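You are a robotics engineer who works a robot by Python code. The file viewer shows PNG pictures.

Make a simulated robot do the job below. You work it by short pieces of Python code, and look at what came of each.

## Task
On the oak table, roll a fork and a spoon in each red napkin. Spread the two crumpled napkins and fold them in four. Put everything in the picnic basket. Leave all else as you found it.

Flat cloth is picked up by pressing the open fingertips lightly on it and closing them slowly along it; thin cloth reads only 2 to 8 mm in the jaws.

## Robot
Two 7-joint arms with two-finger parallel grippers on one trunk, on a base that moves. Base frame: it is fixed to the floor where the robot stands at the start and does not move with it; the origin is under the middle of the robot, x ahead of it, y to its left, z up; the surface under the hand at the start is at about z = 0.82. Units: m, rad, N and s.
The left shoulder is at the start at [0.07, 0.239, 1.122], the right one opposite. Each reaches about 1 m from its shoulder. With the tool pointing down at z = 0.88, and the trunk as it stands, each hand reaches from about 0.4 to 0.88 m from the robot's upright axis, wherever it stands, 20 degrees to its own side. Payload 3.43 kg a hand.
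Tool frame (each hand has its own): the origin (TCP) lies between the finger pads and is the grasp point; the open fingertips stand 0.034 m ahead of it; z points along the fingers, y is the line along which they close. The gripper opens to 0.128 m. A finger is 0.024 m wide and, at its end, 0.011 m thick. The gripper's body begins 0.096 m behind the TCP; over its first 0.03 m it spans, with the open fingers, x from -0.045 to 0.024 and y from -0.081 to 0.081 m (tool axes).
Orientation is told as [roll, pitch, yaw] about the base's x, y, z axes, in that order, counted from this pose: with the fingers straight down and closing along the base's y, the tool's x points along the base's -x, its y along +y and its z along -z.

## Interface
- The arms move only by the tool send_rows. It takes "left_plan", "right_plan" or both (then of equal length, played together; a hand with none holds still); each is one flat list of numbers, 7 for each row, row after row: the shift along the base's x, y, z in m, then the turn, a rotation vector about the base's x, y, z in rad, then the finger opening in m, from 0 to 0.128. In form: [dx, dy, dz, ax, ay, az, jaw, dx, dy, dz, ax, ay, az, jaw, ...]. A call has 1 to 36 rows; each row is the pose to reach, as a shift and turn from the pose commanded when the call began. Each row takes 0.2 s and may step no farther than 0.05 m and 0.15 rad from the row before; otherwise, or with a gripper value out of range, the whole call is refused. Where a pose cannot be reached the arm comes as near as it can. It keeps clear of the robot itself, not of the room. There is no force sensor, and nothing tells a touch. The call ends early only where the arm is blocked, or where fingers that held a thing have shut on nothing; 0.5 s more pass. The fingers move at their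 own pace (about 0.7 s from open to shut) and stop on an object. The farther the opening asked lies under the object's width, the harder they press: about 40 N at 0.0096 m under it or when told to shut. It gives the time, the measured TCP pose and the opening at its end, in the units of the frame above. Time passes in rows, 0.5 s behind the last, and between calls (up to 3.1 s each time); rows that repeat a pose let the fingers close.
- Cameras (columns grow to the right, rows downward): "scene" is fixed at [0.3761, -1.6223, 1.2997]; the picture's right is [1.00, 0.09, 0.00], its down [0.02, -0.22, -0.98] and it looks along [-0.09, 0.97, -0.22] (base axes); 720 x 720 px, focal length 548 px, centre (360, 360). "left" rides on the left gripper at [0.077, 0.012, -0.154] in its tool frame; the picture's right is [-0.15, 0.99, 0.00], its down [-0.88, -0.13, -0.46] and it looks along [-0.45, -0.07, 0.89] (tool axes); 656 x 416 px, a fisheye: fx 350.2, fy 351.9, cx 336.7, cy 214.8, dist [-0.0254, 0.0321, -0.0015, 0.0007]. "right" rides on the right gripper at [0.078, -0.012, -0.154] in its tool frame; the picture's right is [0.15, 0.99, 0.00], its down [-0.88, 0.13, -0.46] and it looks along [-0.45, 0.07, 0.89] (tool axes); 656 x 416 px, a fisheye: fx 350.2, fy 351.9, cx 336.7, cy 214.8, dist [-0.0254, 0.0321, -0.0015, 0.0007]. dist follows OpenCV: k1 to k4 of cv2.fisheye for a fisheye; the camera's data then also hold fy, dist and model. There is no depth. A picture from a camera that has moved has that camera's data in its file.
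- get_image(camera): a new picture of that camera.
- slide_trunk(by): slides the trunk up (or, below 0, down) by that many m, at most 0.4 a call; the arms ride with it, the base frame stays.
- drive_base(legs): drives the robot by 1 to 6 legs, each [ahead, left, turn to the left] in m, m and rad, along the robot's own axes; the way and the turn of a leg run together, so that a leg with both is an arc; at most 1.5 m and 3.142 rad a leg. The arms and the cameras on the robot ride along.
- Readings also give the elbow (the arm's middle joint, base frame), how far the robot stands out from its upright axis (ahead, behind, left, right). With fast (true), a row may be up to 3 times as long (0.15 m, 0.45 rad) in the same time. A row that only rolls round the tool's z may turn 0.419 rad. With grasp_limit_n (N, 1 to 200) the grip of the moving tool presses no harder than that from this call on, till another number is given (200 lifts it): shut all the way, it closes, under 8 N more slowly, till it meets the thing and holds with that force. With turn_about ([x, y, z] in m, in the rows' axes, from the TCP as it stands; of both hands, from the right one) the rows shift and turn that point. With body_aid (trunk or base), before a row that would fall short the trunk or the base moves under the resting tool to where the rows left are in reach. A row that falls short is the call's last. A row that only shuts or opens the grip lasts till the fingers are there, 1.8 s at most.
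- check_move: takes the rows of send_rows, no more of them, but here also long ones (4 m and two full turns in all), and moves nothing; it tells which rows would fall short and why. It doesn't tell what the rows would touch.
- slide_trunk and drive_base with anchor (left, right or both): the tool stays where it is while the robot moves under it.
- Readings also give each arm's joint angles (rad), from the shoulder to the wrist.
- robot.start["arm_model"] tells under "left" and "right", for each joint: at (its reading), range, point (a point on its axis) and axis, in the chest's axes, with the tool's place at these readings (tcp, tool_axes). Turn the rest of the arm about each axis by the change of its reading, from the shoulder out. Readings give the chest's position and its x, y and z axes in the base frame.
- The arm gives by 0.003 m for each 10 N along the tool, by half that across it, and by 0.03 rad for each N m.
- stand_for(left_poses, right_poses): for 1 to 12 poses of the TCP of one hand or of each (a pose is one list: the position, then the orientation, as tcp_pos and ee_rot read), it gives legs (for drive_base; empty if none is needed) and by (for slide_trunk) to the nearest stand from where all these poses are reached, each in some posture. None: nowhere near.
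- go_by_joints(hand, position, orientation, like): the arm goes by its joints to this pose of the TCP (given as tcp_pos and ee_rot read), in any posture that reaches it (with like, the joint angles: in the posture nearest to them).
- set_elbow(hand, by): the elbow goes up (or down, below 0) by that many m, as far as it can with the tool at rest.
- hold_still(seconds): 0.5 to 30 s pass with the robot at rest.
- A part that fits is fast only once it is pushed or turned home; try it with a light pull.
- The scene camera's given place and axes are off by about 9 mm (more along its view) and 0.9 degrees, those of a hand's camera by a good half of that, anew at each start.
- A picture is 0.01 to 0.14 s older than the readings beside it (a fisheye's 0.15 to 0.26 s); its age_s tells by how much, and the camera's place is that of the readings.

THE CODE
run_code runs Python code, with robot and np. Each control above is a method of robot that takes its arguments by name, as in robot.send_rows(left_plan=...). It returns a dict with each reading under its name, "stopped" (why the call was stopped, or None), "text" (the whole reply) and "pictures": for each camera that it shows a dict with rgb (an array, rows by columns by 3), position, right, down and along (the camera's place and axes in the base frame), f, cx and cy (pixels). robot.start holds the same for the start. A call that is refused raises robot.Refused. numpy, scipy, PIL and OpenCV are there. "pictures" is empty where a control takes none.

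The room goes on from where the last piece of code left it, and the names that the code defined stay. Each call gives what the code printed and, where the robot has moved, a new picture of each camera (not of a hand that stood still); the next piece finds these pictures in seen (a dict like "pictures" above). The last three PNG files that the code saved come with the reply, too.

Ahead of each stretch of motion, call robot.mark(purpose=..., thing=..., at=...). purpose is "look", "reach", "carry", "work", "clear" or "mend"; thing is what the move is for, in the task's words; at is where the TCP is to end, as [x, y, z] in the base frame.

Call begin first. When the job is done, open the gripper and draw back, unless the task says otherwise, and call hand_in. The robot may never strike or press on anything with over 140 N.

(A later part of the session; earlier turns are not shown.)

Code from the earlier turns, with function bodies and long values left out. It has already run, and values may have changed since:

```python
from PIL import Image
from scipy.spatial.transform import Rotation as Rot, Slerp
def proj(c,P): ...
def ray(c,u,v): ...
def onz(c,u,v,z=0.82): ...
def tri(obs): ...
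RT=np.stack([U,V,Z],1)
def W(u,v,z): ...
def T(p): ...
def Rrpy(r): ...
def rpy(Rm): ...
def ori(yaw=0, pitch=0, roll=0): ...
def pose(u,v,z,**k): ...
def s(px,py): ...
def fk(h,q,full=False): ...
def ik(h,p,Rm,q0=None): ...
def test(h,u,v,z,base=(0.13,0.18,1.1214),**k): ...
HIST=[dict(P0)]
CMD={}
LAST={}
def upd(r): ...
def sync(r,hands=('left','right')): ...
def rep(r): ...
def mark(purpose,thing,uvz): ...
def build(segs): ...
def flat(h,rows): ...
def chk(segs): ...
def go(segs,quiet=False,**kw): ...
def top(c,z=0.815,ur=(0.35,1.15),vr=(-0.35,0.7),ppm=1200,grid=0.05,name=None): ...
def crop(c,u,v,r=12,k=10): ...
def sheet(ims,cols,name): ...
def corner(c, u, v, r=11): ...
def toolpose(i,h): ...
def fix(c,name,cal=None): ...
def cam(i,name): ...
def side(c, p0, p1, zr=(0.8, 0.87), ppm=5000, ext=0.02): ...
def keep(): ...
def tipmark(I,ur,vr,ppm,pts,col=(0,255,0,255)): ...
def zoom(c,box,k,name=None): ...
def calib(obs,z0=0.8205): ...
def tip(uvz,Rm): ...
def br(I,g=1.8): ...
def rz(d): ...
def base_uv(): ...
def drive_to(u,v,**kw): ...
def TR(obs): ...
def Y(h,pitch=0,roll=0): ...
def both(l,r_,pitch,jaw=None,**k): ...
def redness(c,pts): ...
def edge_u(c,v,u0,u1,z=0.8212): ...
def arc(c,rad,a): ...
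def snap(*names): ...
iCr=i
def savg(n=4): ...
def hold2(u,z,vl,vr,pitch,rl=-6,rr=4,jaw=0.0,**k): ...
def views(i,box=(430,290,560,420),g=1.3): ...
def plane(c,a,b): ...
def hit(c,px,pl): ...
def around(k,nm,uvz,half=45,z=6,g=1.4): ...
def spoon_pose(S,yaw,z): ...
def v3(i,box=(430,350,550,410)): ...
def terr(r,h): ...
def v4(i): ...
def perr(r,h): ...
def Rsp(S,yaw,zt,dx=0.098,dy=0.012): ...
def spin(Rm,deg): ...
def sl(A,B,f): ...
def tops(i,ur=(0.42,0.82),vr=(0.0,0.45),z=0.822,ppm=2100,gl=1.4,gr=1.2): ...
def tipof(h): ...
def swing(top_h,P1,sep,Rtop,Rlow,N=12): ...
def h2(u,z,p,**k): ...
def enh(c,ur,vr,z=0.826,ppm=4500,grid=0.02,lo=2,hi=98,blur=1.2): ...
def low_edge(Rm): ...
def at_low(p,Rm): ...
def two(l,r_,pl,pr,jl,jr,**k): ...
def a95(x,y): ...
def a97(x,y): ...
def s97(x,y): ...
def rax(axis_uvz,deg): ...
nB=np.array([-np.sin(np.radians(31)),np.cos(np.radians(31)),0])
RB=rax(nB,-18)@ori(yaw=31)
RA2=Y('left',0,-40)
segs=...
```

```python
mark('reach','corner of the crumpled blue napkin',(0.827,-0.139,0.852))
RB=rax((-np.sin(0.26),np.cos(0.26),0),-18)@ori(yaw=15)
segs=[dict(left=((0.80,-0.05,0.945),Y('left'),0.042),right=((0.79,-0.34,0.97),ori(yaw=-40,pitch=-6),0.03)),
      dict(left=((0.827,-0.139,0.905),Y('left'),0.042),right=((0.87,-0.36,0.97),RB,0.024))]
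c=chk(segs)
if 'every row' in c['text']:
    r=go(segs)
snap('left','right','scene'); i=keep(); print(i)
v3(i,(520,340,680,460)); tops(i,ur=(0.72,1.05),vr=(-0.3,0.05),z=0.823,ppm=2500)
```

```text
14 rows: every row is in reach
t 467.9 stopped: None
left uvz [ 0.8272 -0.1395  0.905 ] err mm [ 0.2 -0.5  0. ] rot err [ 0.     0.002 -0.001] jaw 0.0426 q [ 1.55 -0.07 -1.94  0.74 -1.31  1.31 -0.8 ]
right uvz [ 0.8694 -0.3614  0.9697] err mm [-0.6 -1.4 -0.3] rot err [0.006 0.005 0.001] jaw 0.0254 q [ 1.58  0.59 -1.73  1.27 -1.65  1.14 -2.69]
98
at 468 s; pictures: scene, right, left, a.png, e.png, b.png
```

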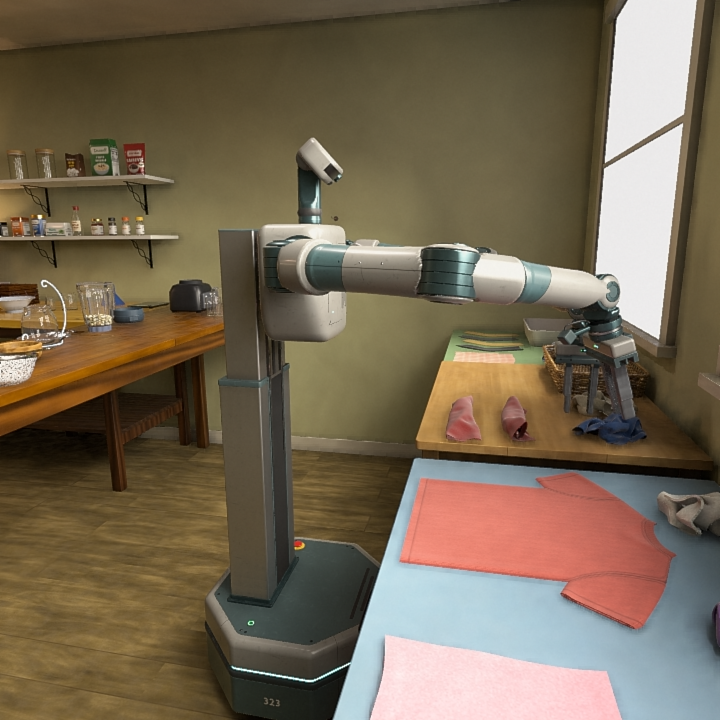

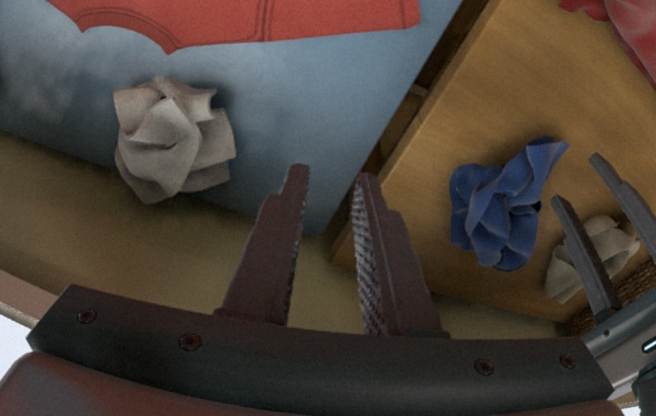

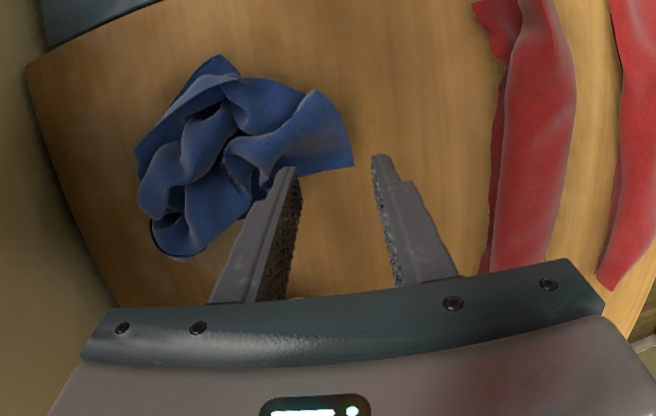

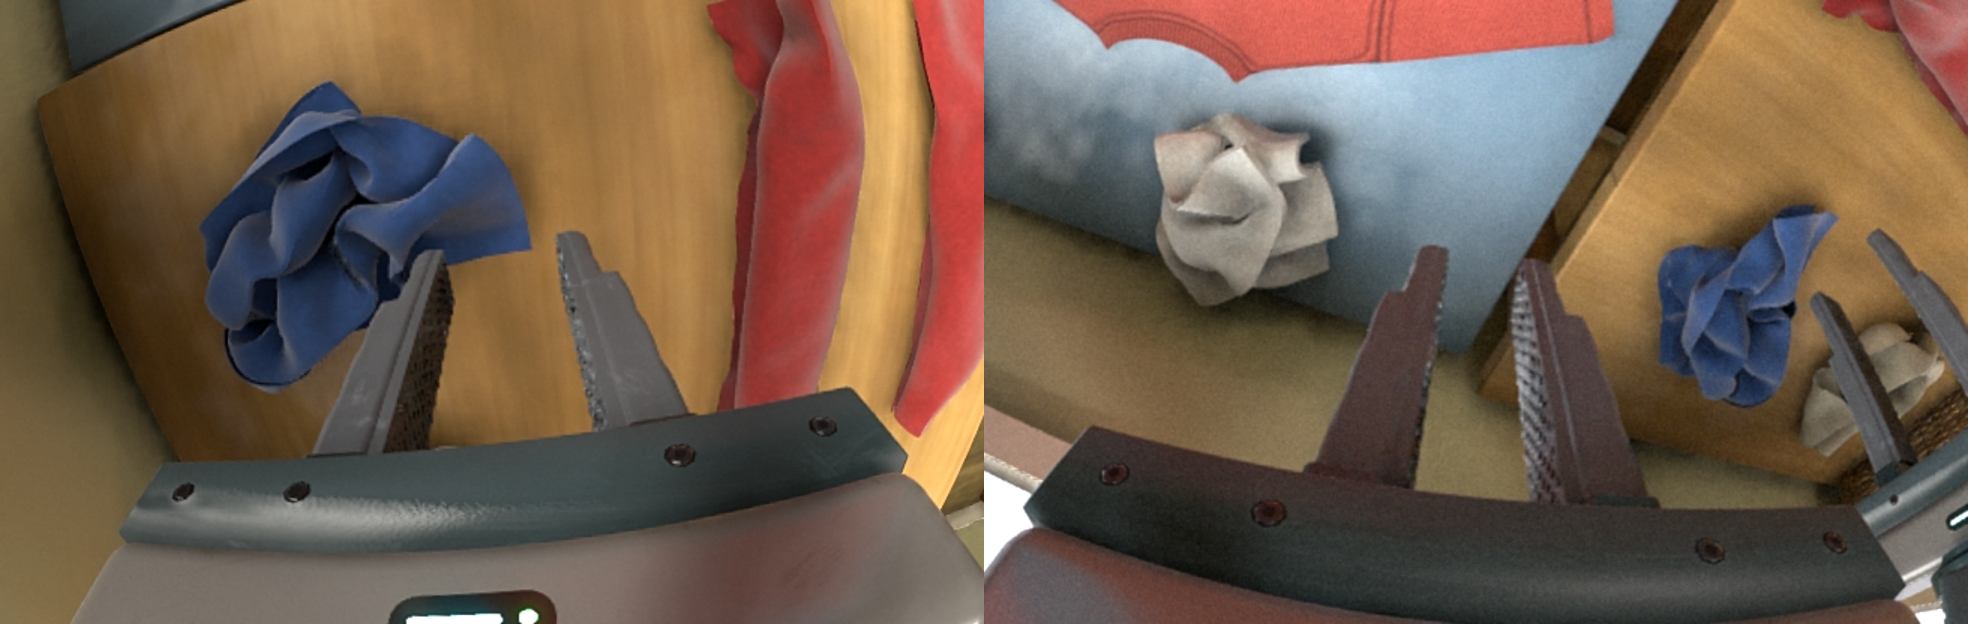

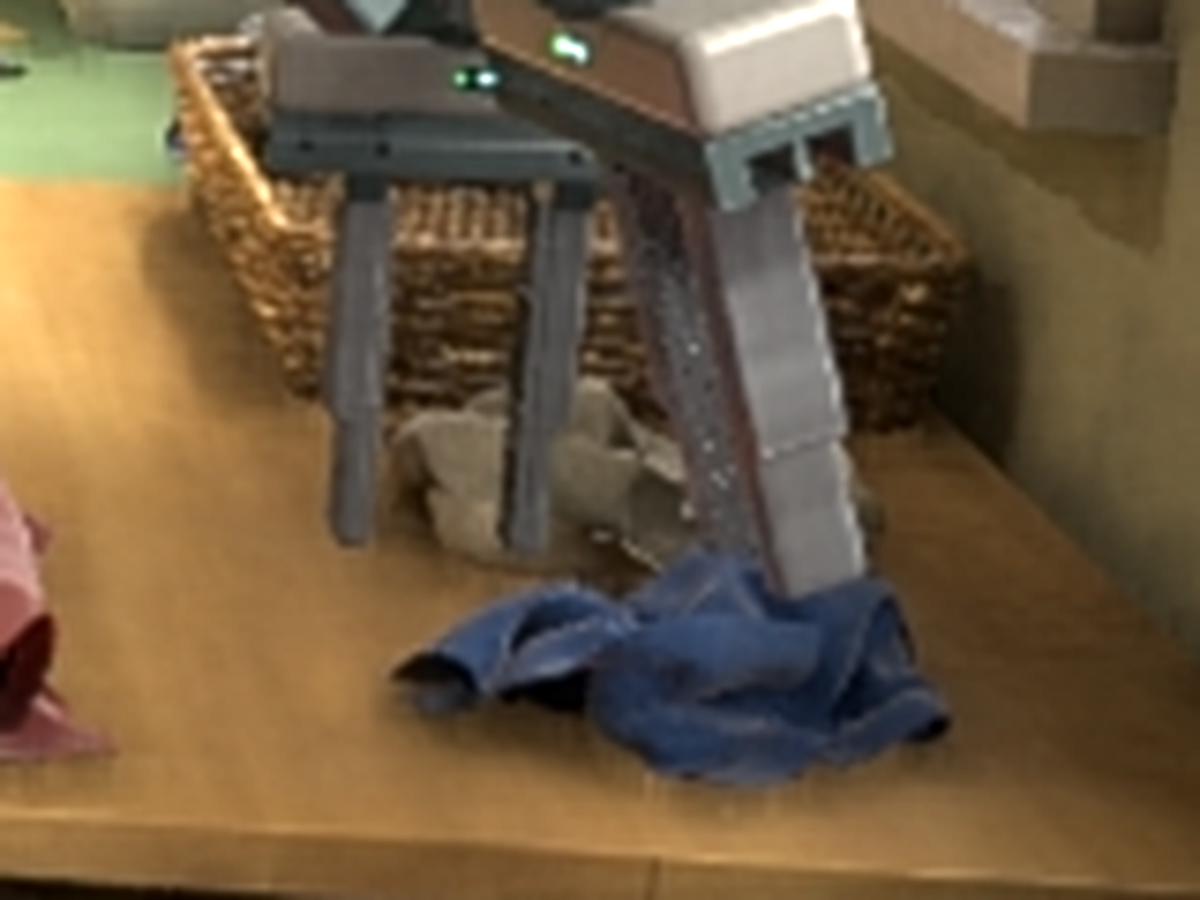

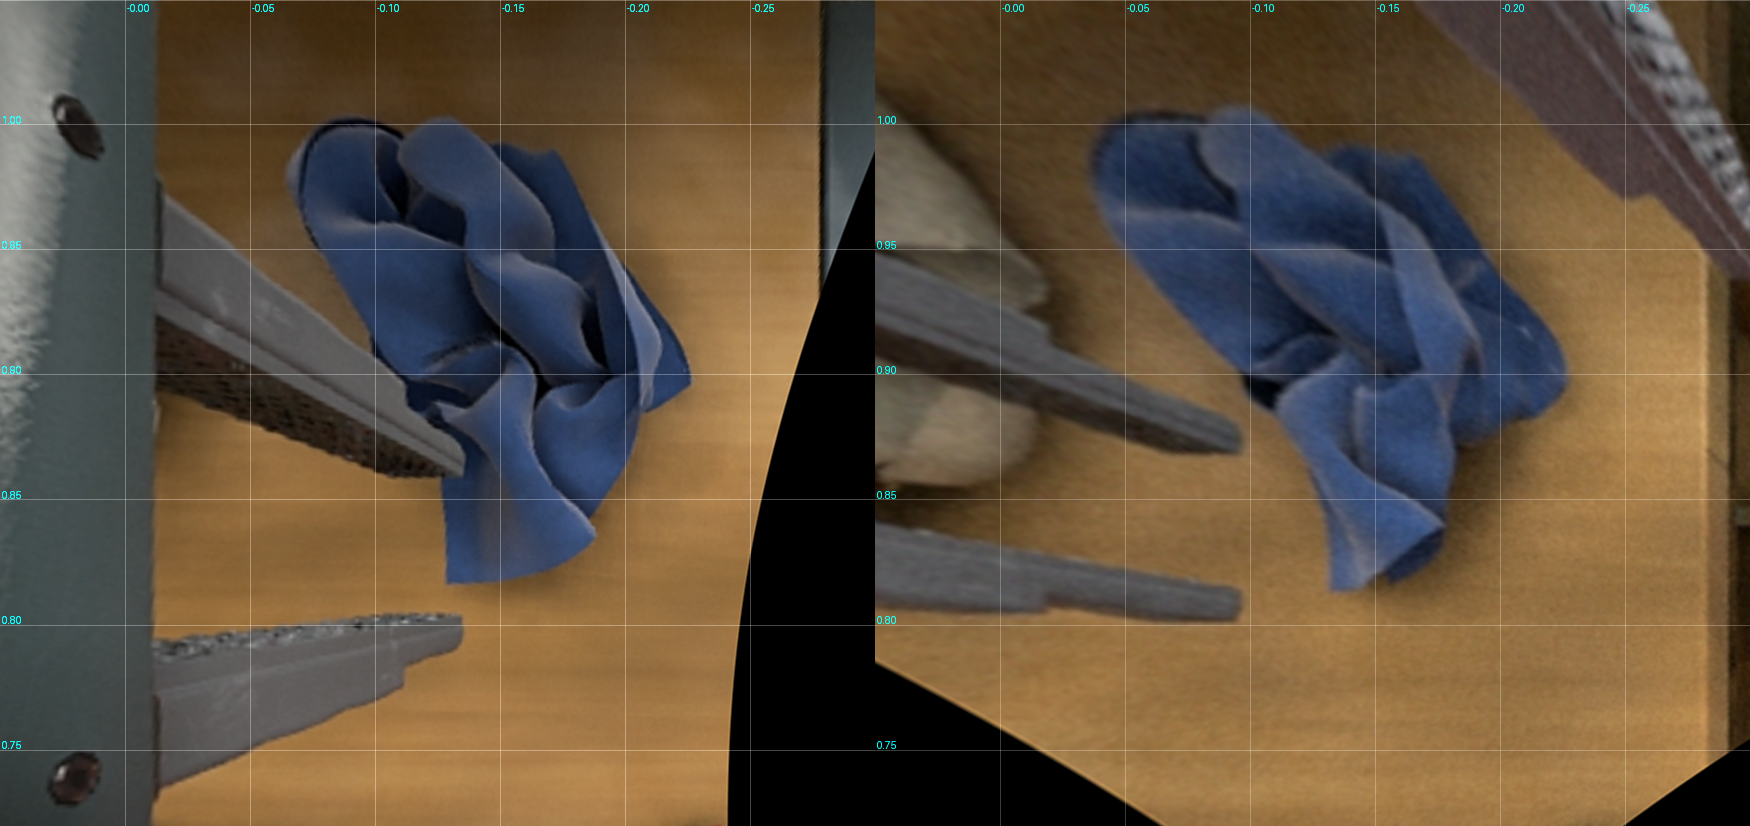

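```python
vA=-0.138
segs=[dict(left=((0.830,vA,0.866),None,0.042),n=2),
      dict(left=((0.830,vA,0.852),None,None),n=2),
      dict(left=((0.851,vA,0.852),None,0.0),n=8),
      dict(left=(None,None,0.0),n=1)]
r=go(segs,grasp_limit_n=25)
if r['left_grip_width']>0.001:
    RA2=Y('left',0,-38)
    mark('work','spread the blue napkin: lift one corner aside',(0.835,-0.08,0.87))
    segs=[dict(left=(tip((0.846,-0.132,0.834),Y('left',0,-10)),Y('left',0,-10),0.0),n=2),dict(left=(tip((0.835,-0.112,0.845),RA2),RA2,0.0),n=4)]
    c=chk(segs)
    if 'every row' in c['text']: r=go(segs)
snap('left','right','scene'); i=keep(); print(i)
v3(i,(520,340,680,460)); tops(i,ur=(0.72,1.05),vr=(-0.3,0.05),z=0.84,ppm=2500)
```

```text
t 470.6 stopped: None
left uvz [ 0.8494 -0.1404  0.8554] err mm [-1.6 -2.4  3.4] rot err [-0.005 -0.005 -0.005] jaw 0.002 q [ 1.38 -0.24 -1.77  0.25 -1.46  1.34 -1.08]
right uvz [ 0.8688 -0.3612  0.9701] err mm [-1.2 -1.2  0.1] rot err [0.005 0.003 0.   ] jaw 0.0254 q [ 1.58  0.59 -1.73  1.27 -1.66  1.14 -2.69]
6 rows: every row is in reach
t 472.5 stopped: None
left uvz [ 0.8299 -0.0905  0.8726] err mm [-5.1  0.6  0.8] rot err [ 0.003 -0.004  0.002] jaw 0.002 q [ 1.26  0.31 -1.46  0.95 -1.23  1.05 -1.14]
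right uvz [ 0.8693 -0.3611  0.9698] err mm [-0.7 -1.1 -0.2] rot err [0.004 0.004 0.   ] jaw 0.0254 q [ 1.58  0.59 -1.73  1.27 -1.66  1.14 -2.69]
99
at 473 s; pictures: scene, left, a.png, e.png, b.png
```

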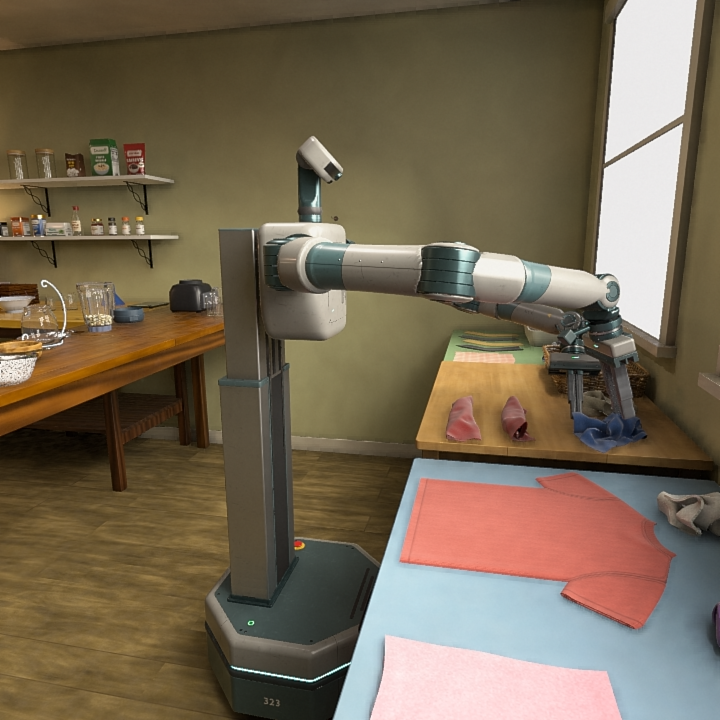

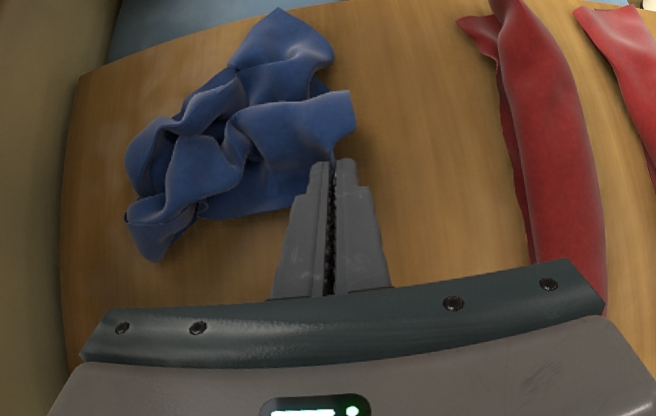

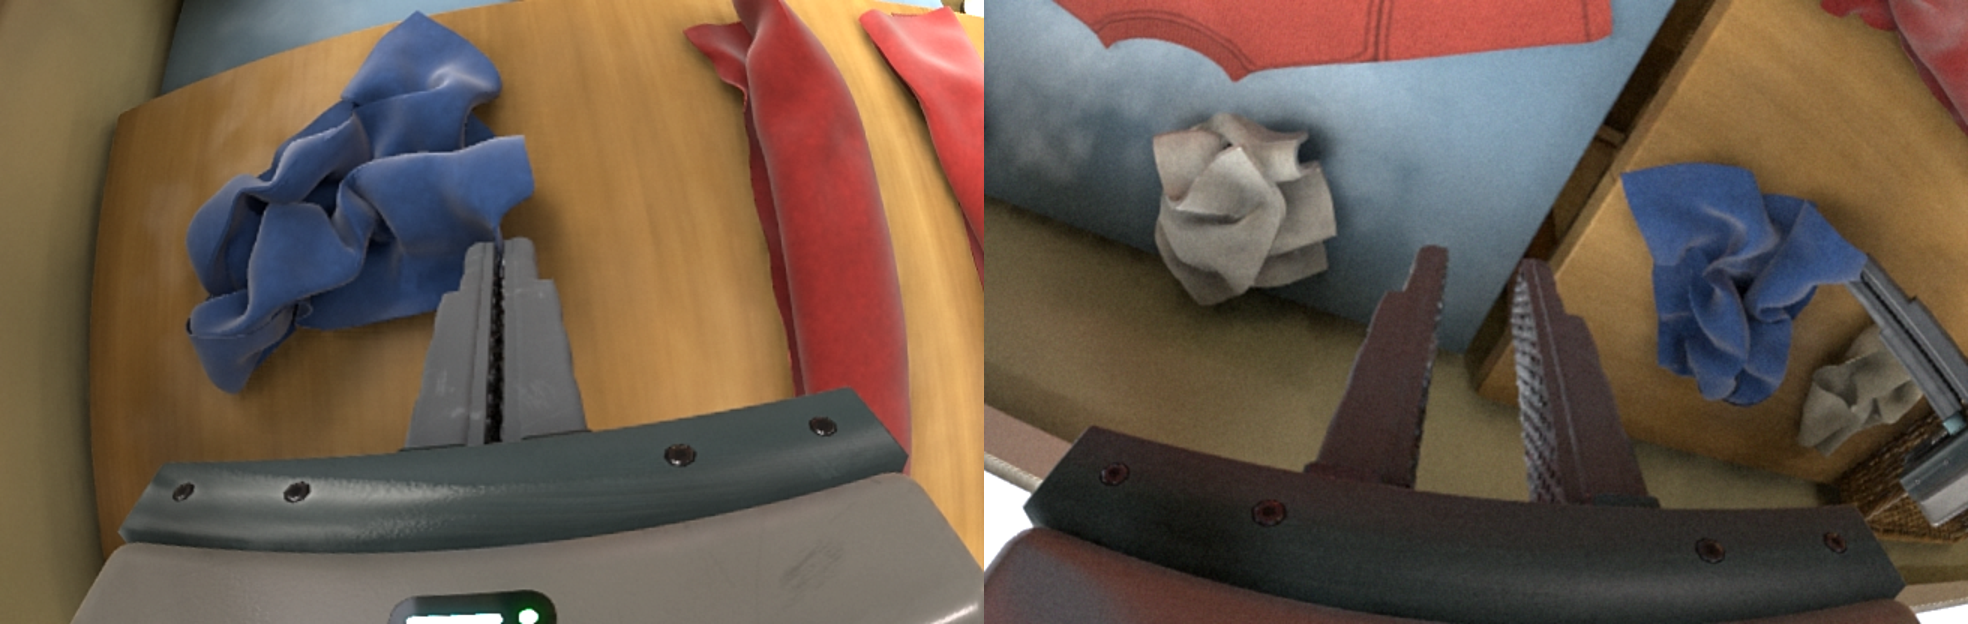

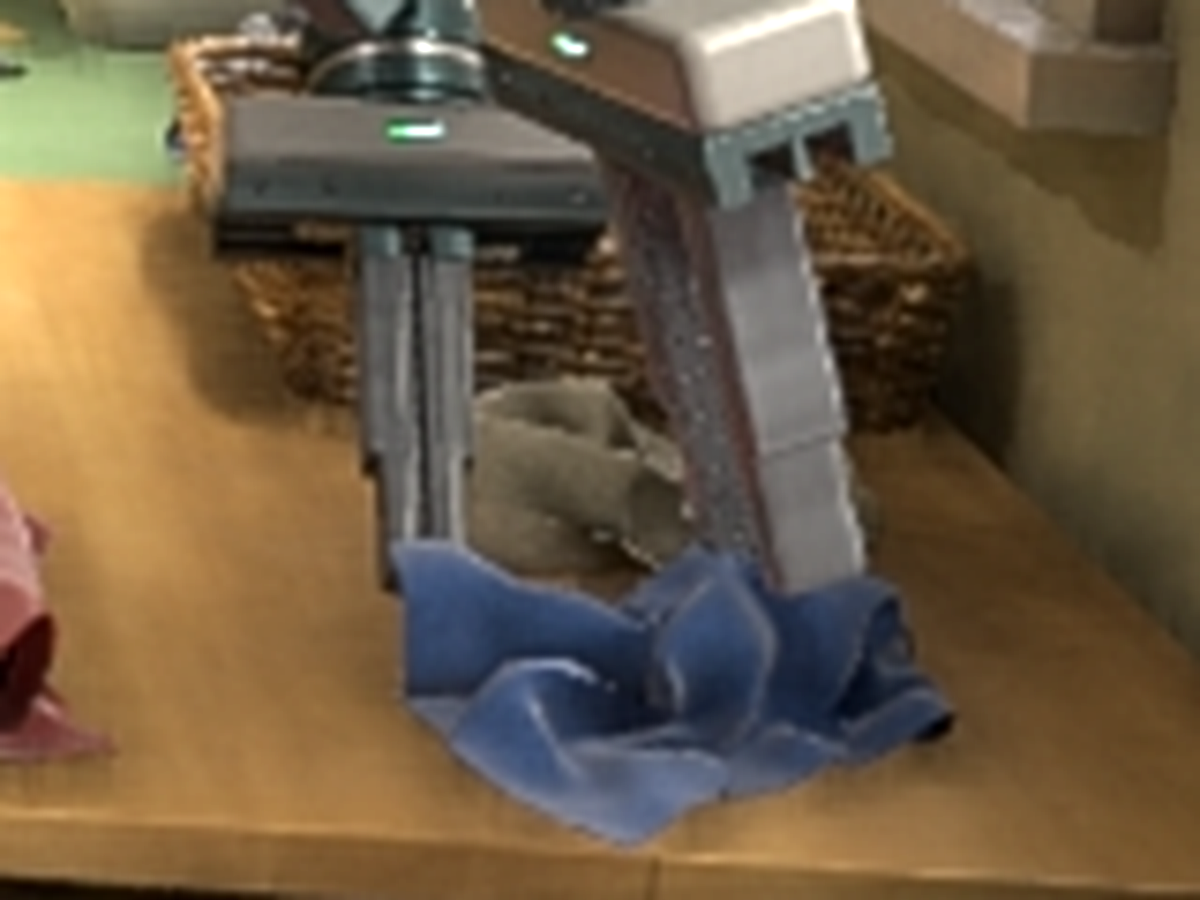

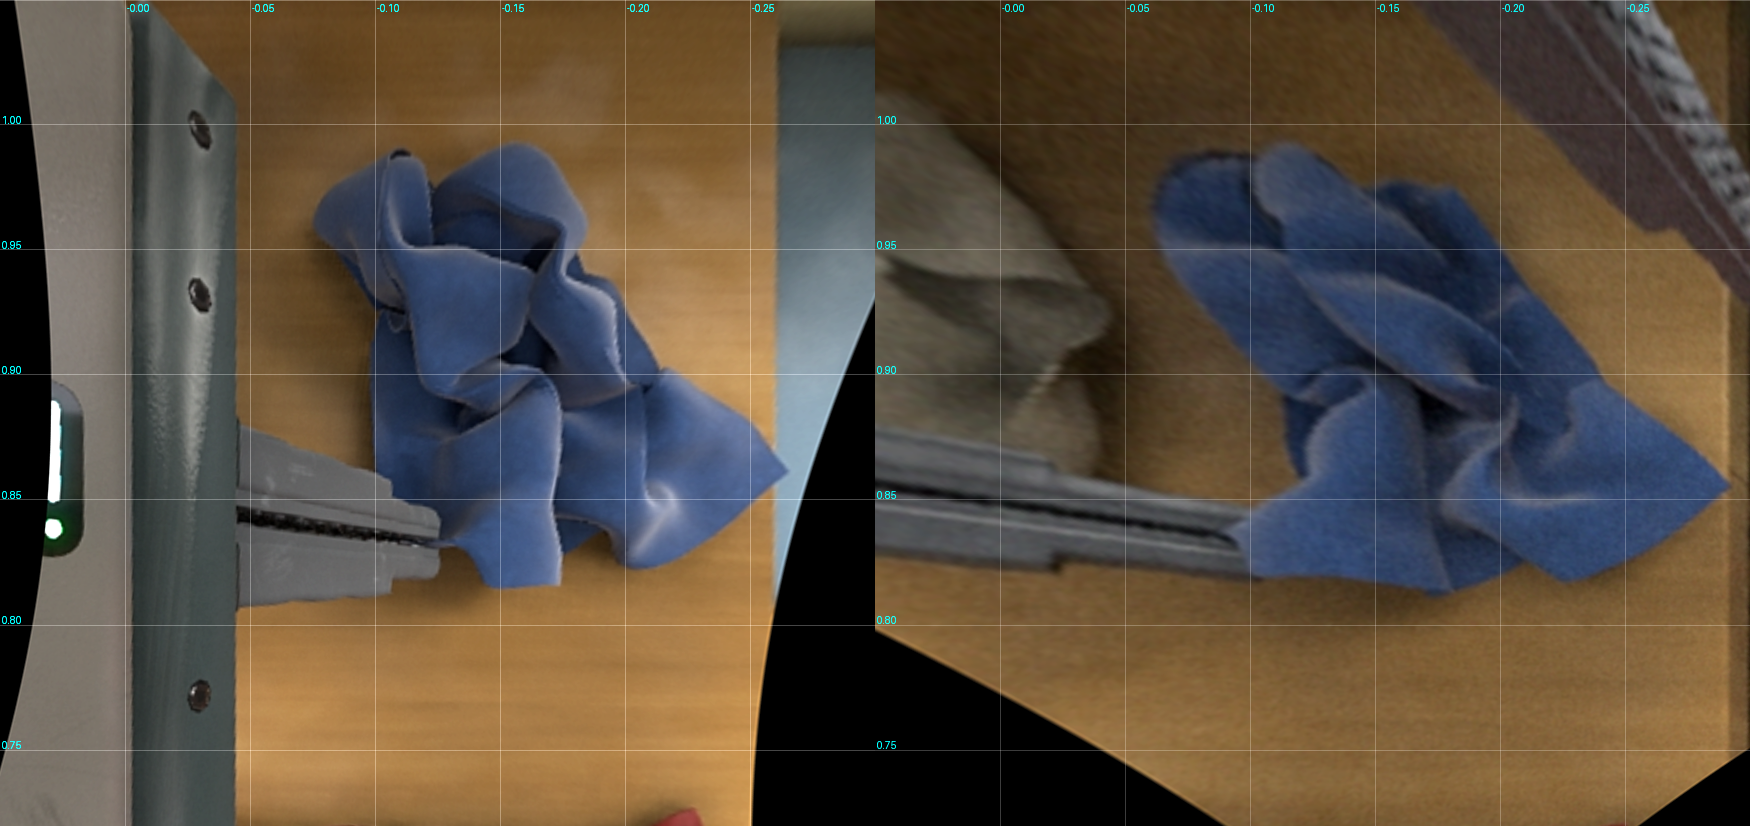

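```python
L=cam(99,'left'); Rr=cam(99,'right'); Sc=cam(99,'scene')
print('B',TR([(L,418/1.5,11/1.5),(Rr,(1621-984)/1.5,172/1.5)]))
print('B',TR([(L,418/1.5,11/1.5),(Rr,(1621-984)/1.5,172/1.5),(Sc,520+637/7.5,340+845/7.5)]))
for x,y in [(1621,172),(1660,166),(1700,163),(1745,170),(1635,220),(1652,262)]:
    print((x,y),np.round(T(onz(Rr,(x-984)/1.5,y/1.5,0.823)),3))
sheet([br(top(L,0.823,(0.79,0.94),(-0.32,-0.15),5000,0.02),1.8),br(top(Rr,0.823,(0.79,0.94),(-0.32,-0.15),5000,0.02),1.8)],2,'/tmp/b.png')
```

```text
B (array([ 0.8634, -0.2834,  0.8208]), [[1.3, 0.1], [-0.7, 1.1]])
B (array([ 0.8648, -0.2835,  0.8214]), [[-0.5, -0.1], [-1.5, 2.6], [-1.4, 0.3]])
(1621, 172) [ 0.861 -0.284  0.823]
(1660, 166) [ 0.847 -0.266  0.823]
(1700, 163) [ 0.834 -0.246  0.823]
(1745, 170) [ 0.823 -0.217  0.823]
(1635, 220) [ 0.886 -0.259  0.823]
(1652, 262) [ 0.908 -0.231  0.823]
at 473 s; pictures: b.png
```

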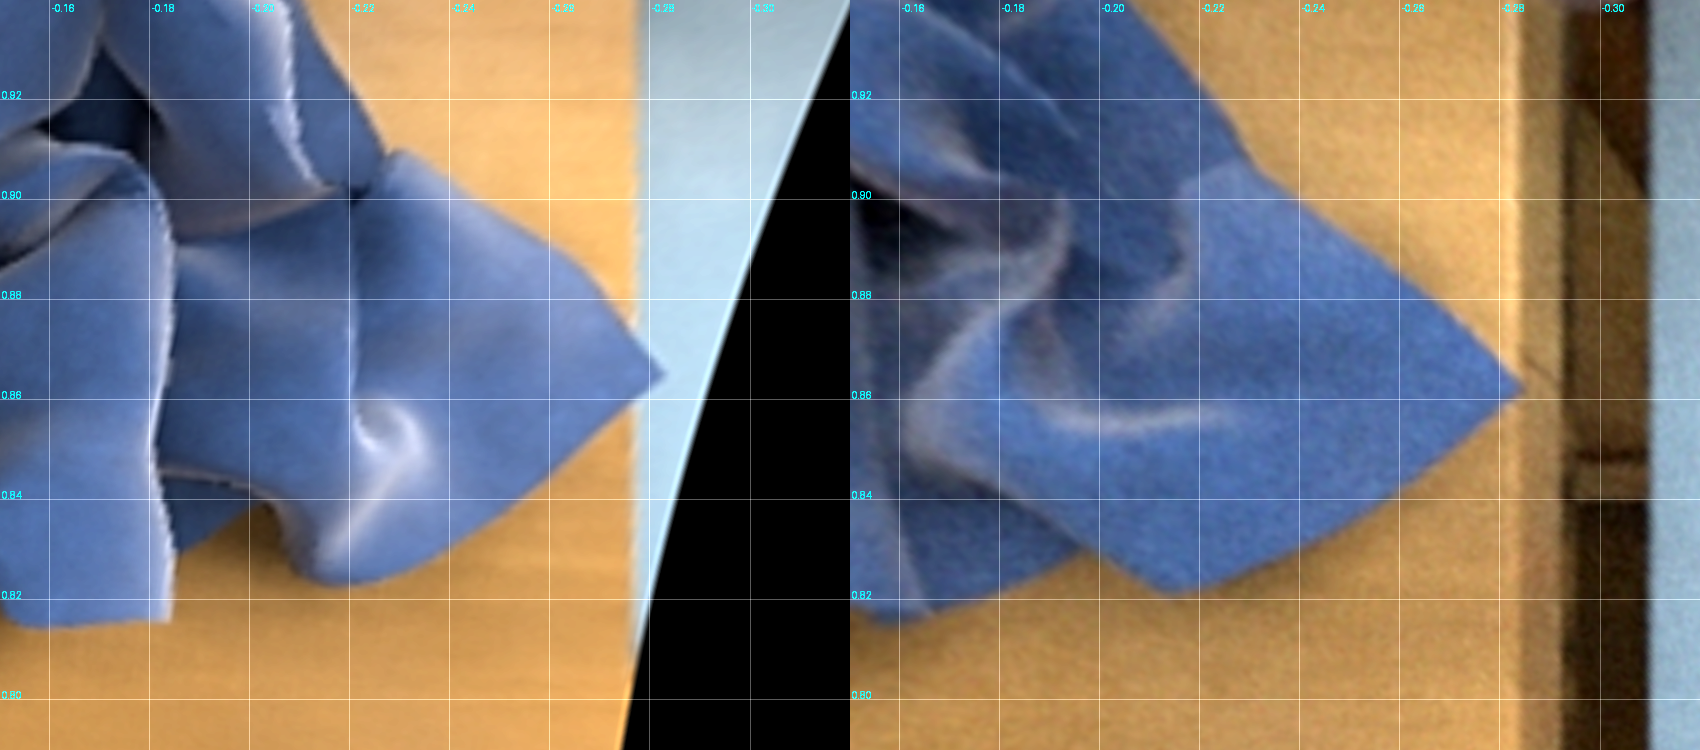

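```python
e=np.array([-0.62,0.785]); n_=np.array([0.785,0.62]); P=np.array([0.862,-0.284])+0.018*e
RB=ori(yaw=-51.7); c0=P+0.013*n_; c1=P+0.034*n_
mark('reach','second corner of the blue napkin',(c0[0],c0[1],0.852))
segs=[dict(right=((c0[0]-0.003,c0[1]-0.02,0.915),RB,0.042)),
      dict(right=((c0[0],c0[1],0.868),RB,0.042),n=2),
      dict(right=((c0[0],c0[1],0.852),None,None),n=2),
      dict(right=((c1[0],c1[1],0.852),None,0.0),n=8),
      dict(right=(None,None,0.0),n=1)]
c=chk(segs)
if 'every row' in c['text']: r=go(segs,grasp_limit_n=25)
snap('left','right','scene'); i=keep(); print(i)
v3(i,(520,340,680,460))
```

```text
22 rows: every row is in reach
t 477.5 stopped: None
left uvz [ 0.8293 -0.0898  0.8728] err mm [-5.7  1.2  1. ] rot err [ 0.003 -0.004  0.002] jaw 0.002 q [ 1.26  0.31 -1.46  0.94 -1.22  1.06 -1.14]
right uvz [ 0.879  -0.2485  0.8551] err mm [1.5 0.3 3.1] rot err [ 0.005  0.    -0.001] jaw 0.0023 q [ 1.4   0.08 -1.71  0.51 -1.52  1.34 -1.81]
100
at 478 s; pictures: scene, right, a.png, e.png
```

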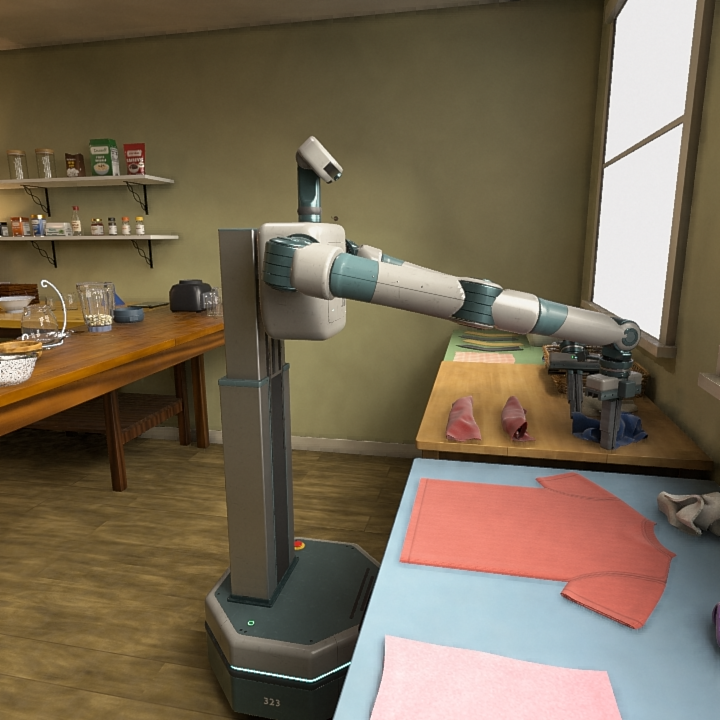

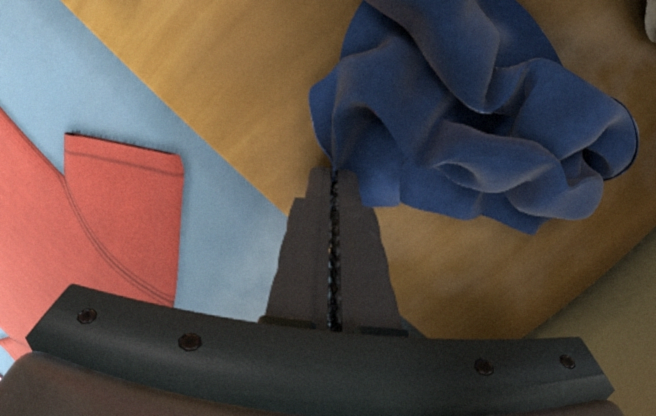

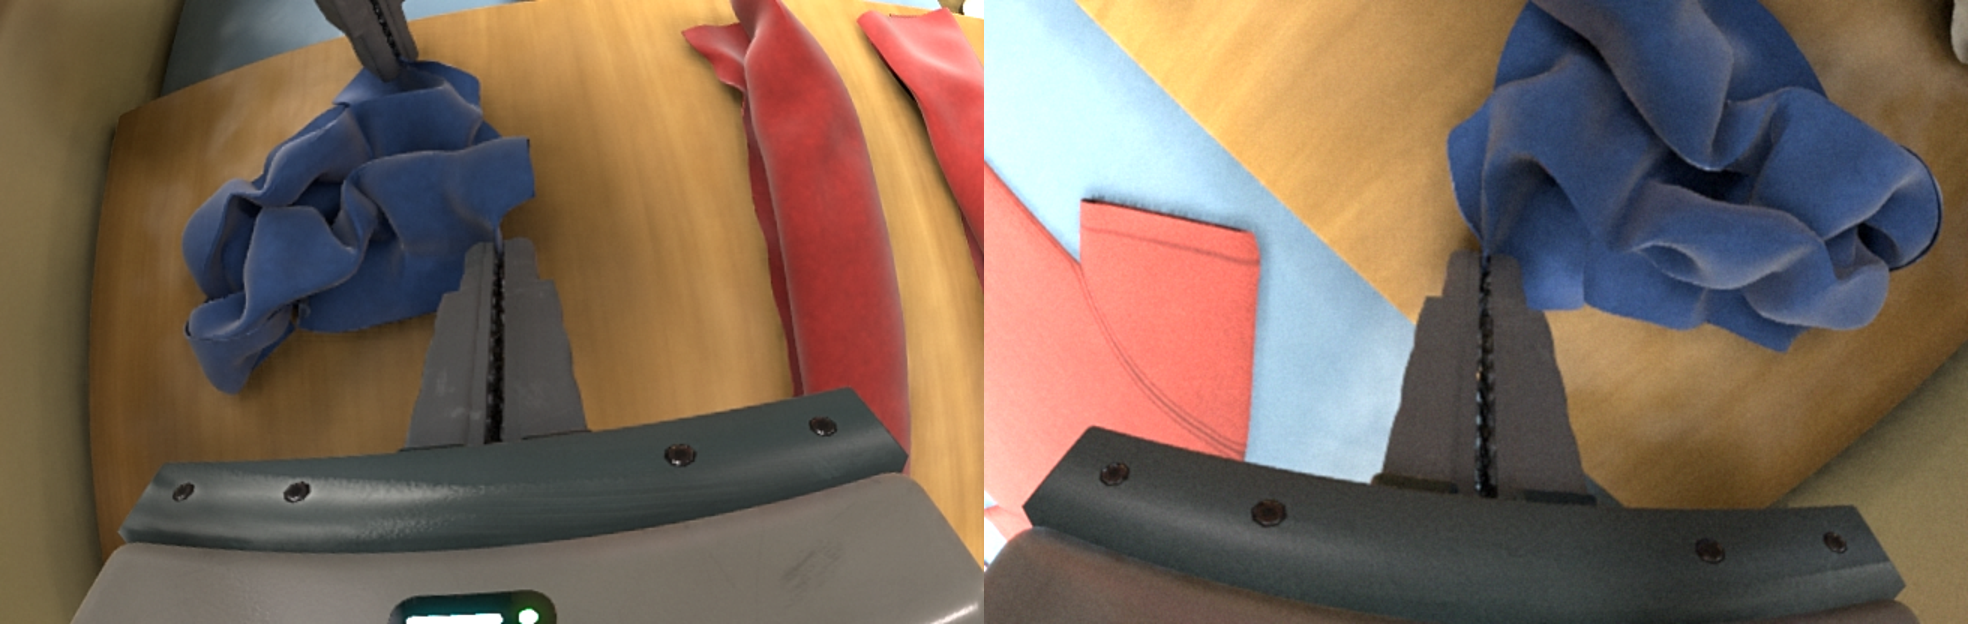

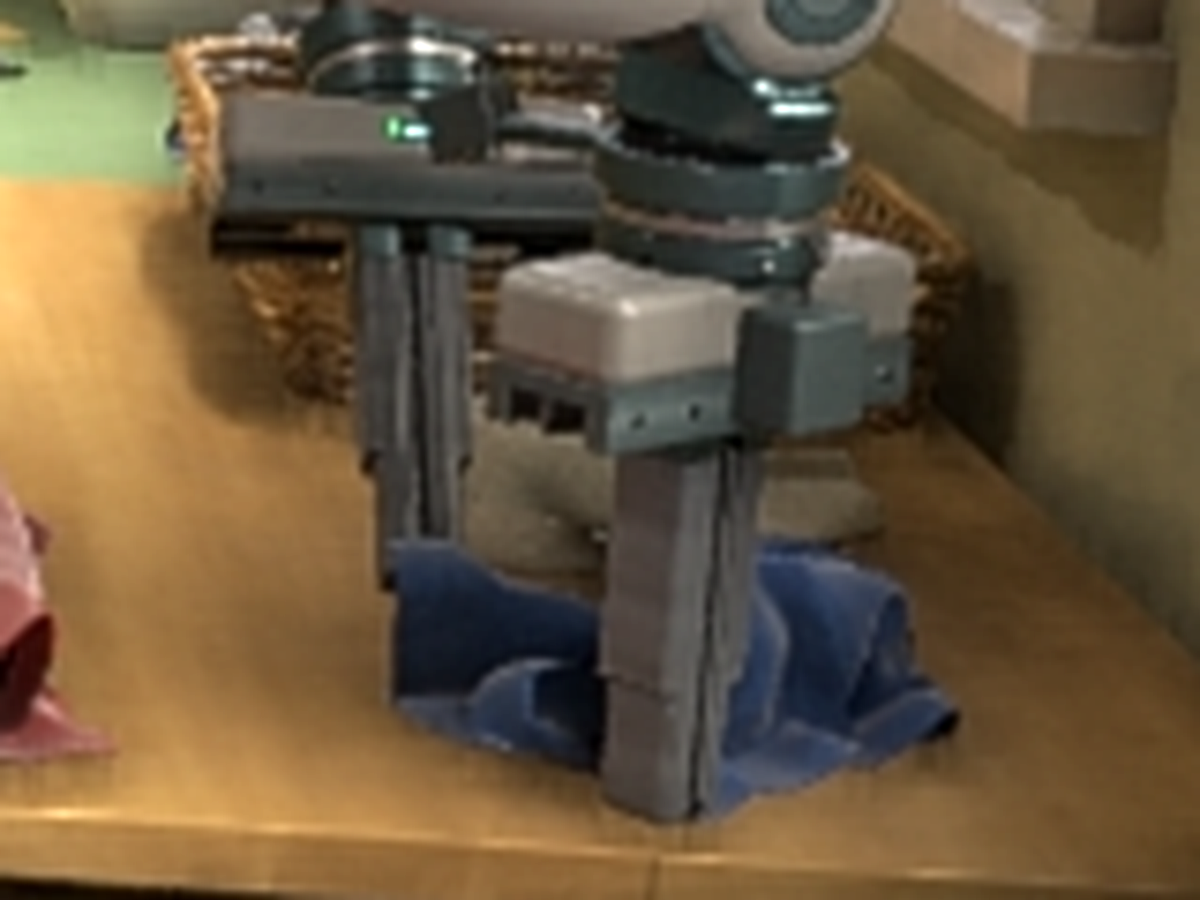

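```python
mark('work','spread the blue napkin',(0.76,0.0,1.22))
Rl1=Y('left',0,-25); Rr1=ori(yaw=-70)
segs=[dict(left=(tip((0.835,-0.09,0.875),Rl1),Rl1,0.0),right=(tip((0.862,-0.262,0.872),Rr1),Rr1,0.0),n=3),
      hold2(0.84,0.96,-0.045,-0.275,-3,rl=-10,rr=2,n=4),
      hold2(0.825,1.08,-0.02,-0.265,-6,rl=-4,rr=2,n=4),
      hold2(0.79,1.185,0.0,-0.25,-8,rl=0,rr=0,n=4)]
c=chk(segs)
if 'every row' in c['text']: r=go(segs)
snap('left','right','scene'); i=keep(); print(i)
v3(i,(470,230,680,460))
```

```text
15 rows: every row is in reach
t 481.6 stopped: None
left uvz [7.7910e-01 6.0000e-04 1.2199e+00] err mm [-6.1  0.6  1.2] rot err [ 0.002  0.004 -0.005] jaw 0.002 q [ 1.92  0.37 -1.6   1.31 -1.39  1.66 -0.63]
right uvz [ 0.7843 -0.2501  1.2193] err mm [-0.9 -0.1  0.6] rot err [0.005 0.004 0.002] jaw 0.002 q [ 1.93  0.41 -1.61  1.31 -1.39  1.66 -0.67]
101
at 482 s; pictures: scene, right, left, a.png, e.png
```

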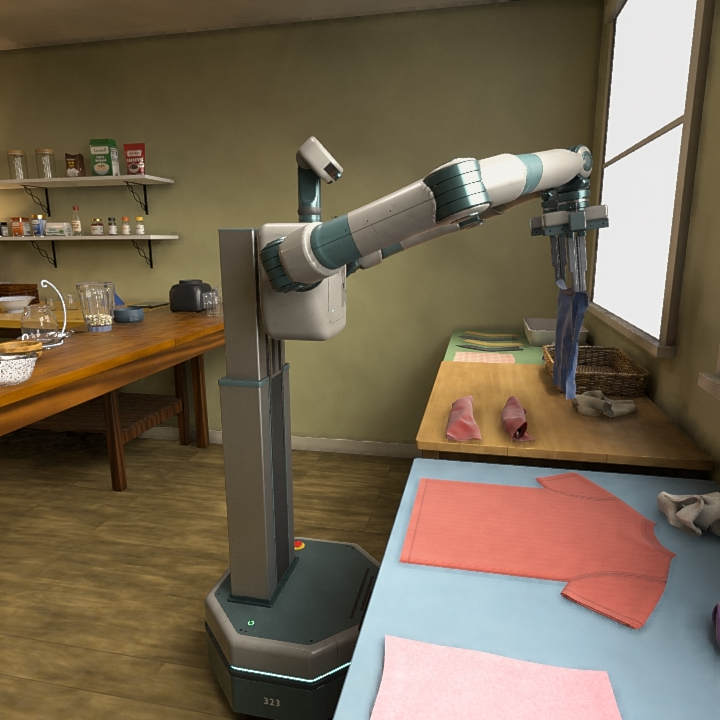

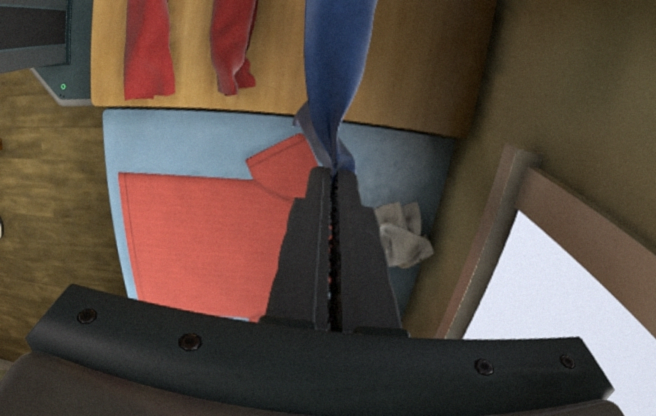

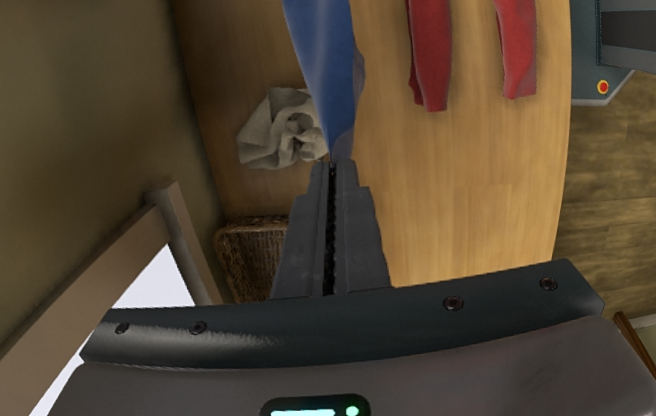

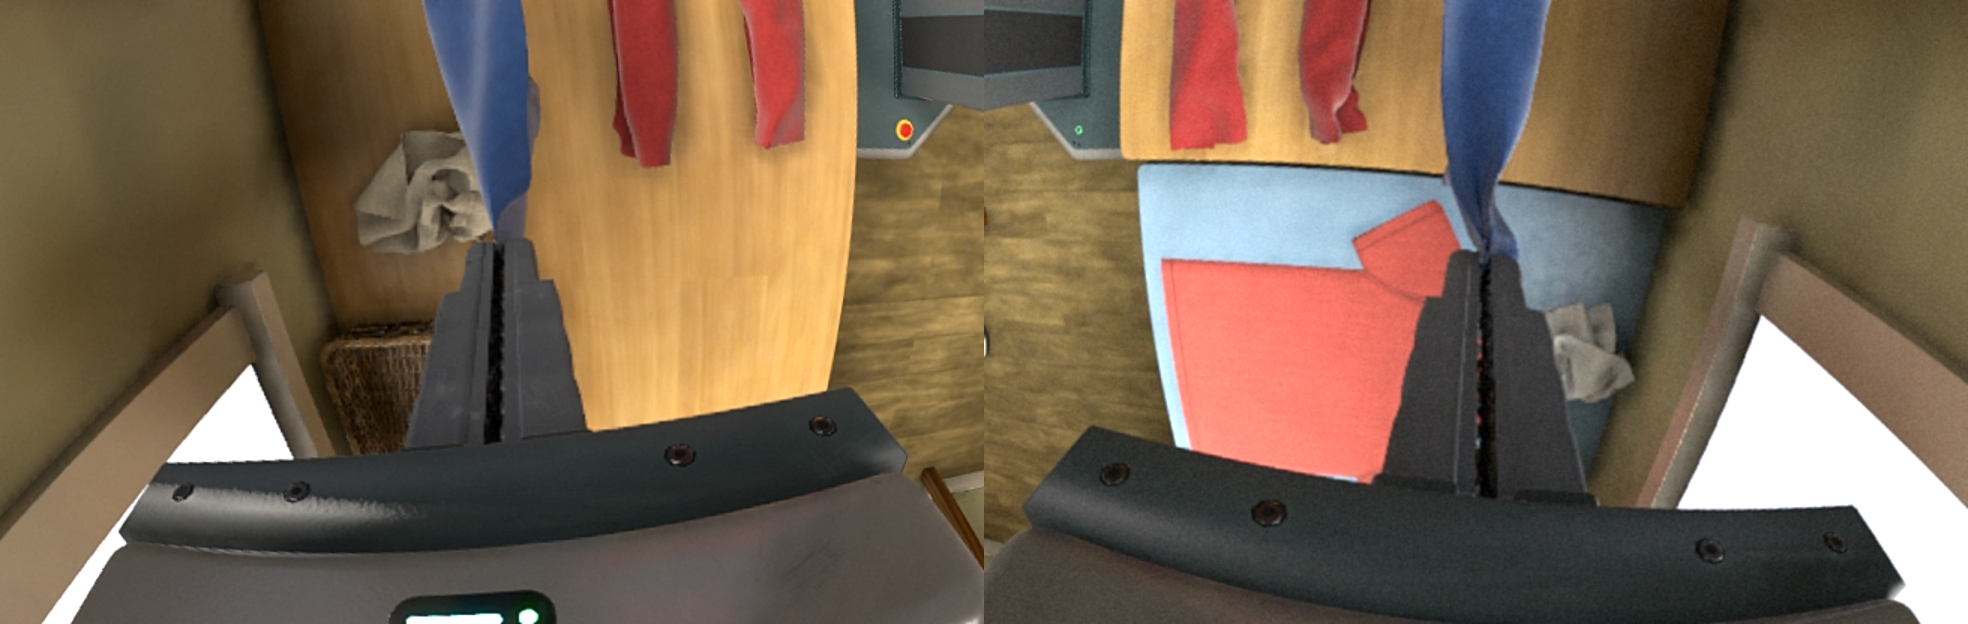

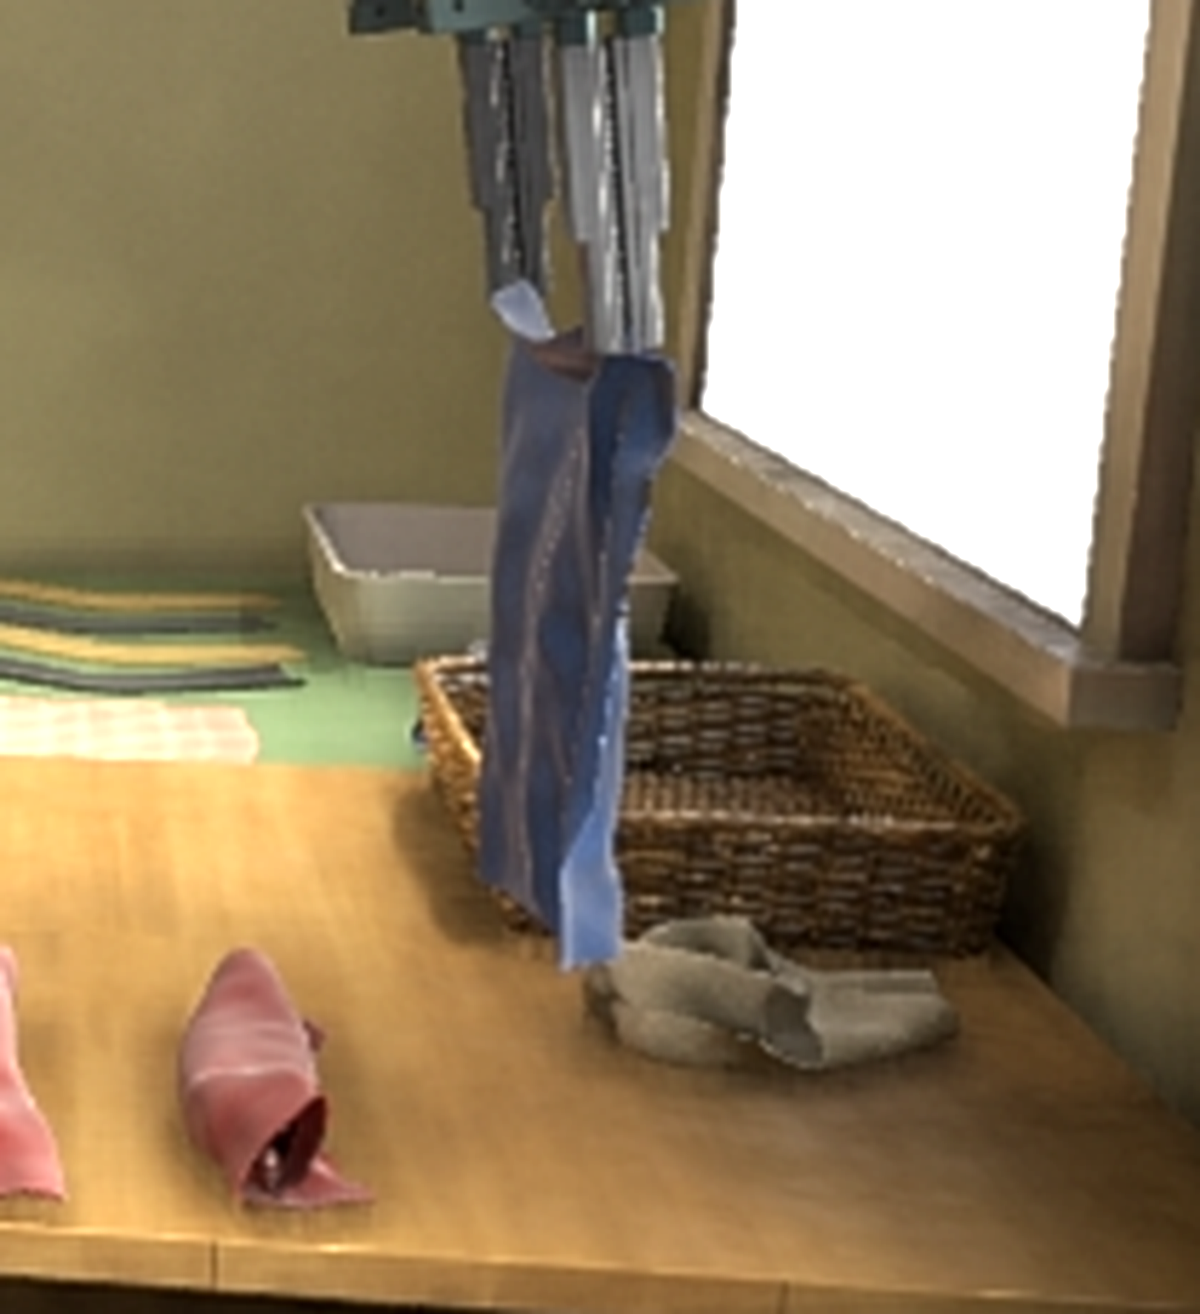

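```python
sync(LAST) if False else None
CMD['left'][0]=np.array(LAST['left_tcp_pos'])
mark('carry','blue napkin, to the free part of the oak table',(0.42,0.608,1.21))
r=go([hold2(0.66,1.18,0.012,-0.248,-5,rl=0,rr=0,n=5),hold2(0.50,1.175,0.021,-0.244,-2,rl=0,rr=0,n=6)])
r=drive_to(-0.01,0.475)
snap('left','right','scene'); i=keep(); print(i)
v3(i,(380,220,560,420))
```

```text
t 485.0 stopped: None
left uvz [0.4979 0.0198 1.2087] err mm [-0.9 -1.2 -0.3] rot err [-0.003 -0.009 -0.   ] jaw 0.002 q [ 2.06  0.64 -1.52  2.21 -1.1   1.6   0.01]
right uvz [ 0.4973 -0.2437  1.21  ] err mm [-1.5  0.3  1. ] rot err [0.009 0.002 0.002] jaw 0.002 q [ 2.06  0.64 -1.52  2.2  -1.09  1.6   0.01]
t 489.0 stopped: None
left uvz [0.4111 0.6181 1.2091] err mm [0. 0. 0.] rot err [0. 0. 0.] jaw 0.002 q [ 2.06  0.64 -1.52  2.21 -1.1   1.6   0.01]
right uvz [0.4147 0.3548 1.2101] err mm [0. 0. 0.] rot err [0. 0. 0.] jaw 0.002 q [ 2.06  0.64 -1.52  2.2  -1.09  1.6   0.01]
base (array([-0.01390962,  0.47689811]), -0.109)
102
at 489 s; pictures: scene, right, left, a.png, e.png
```

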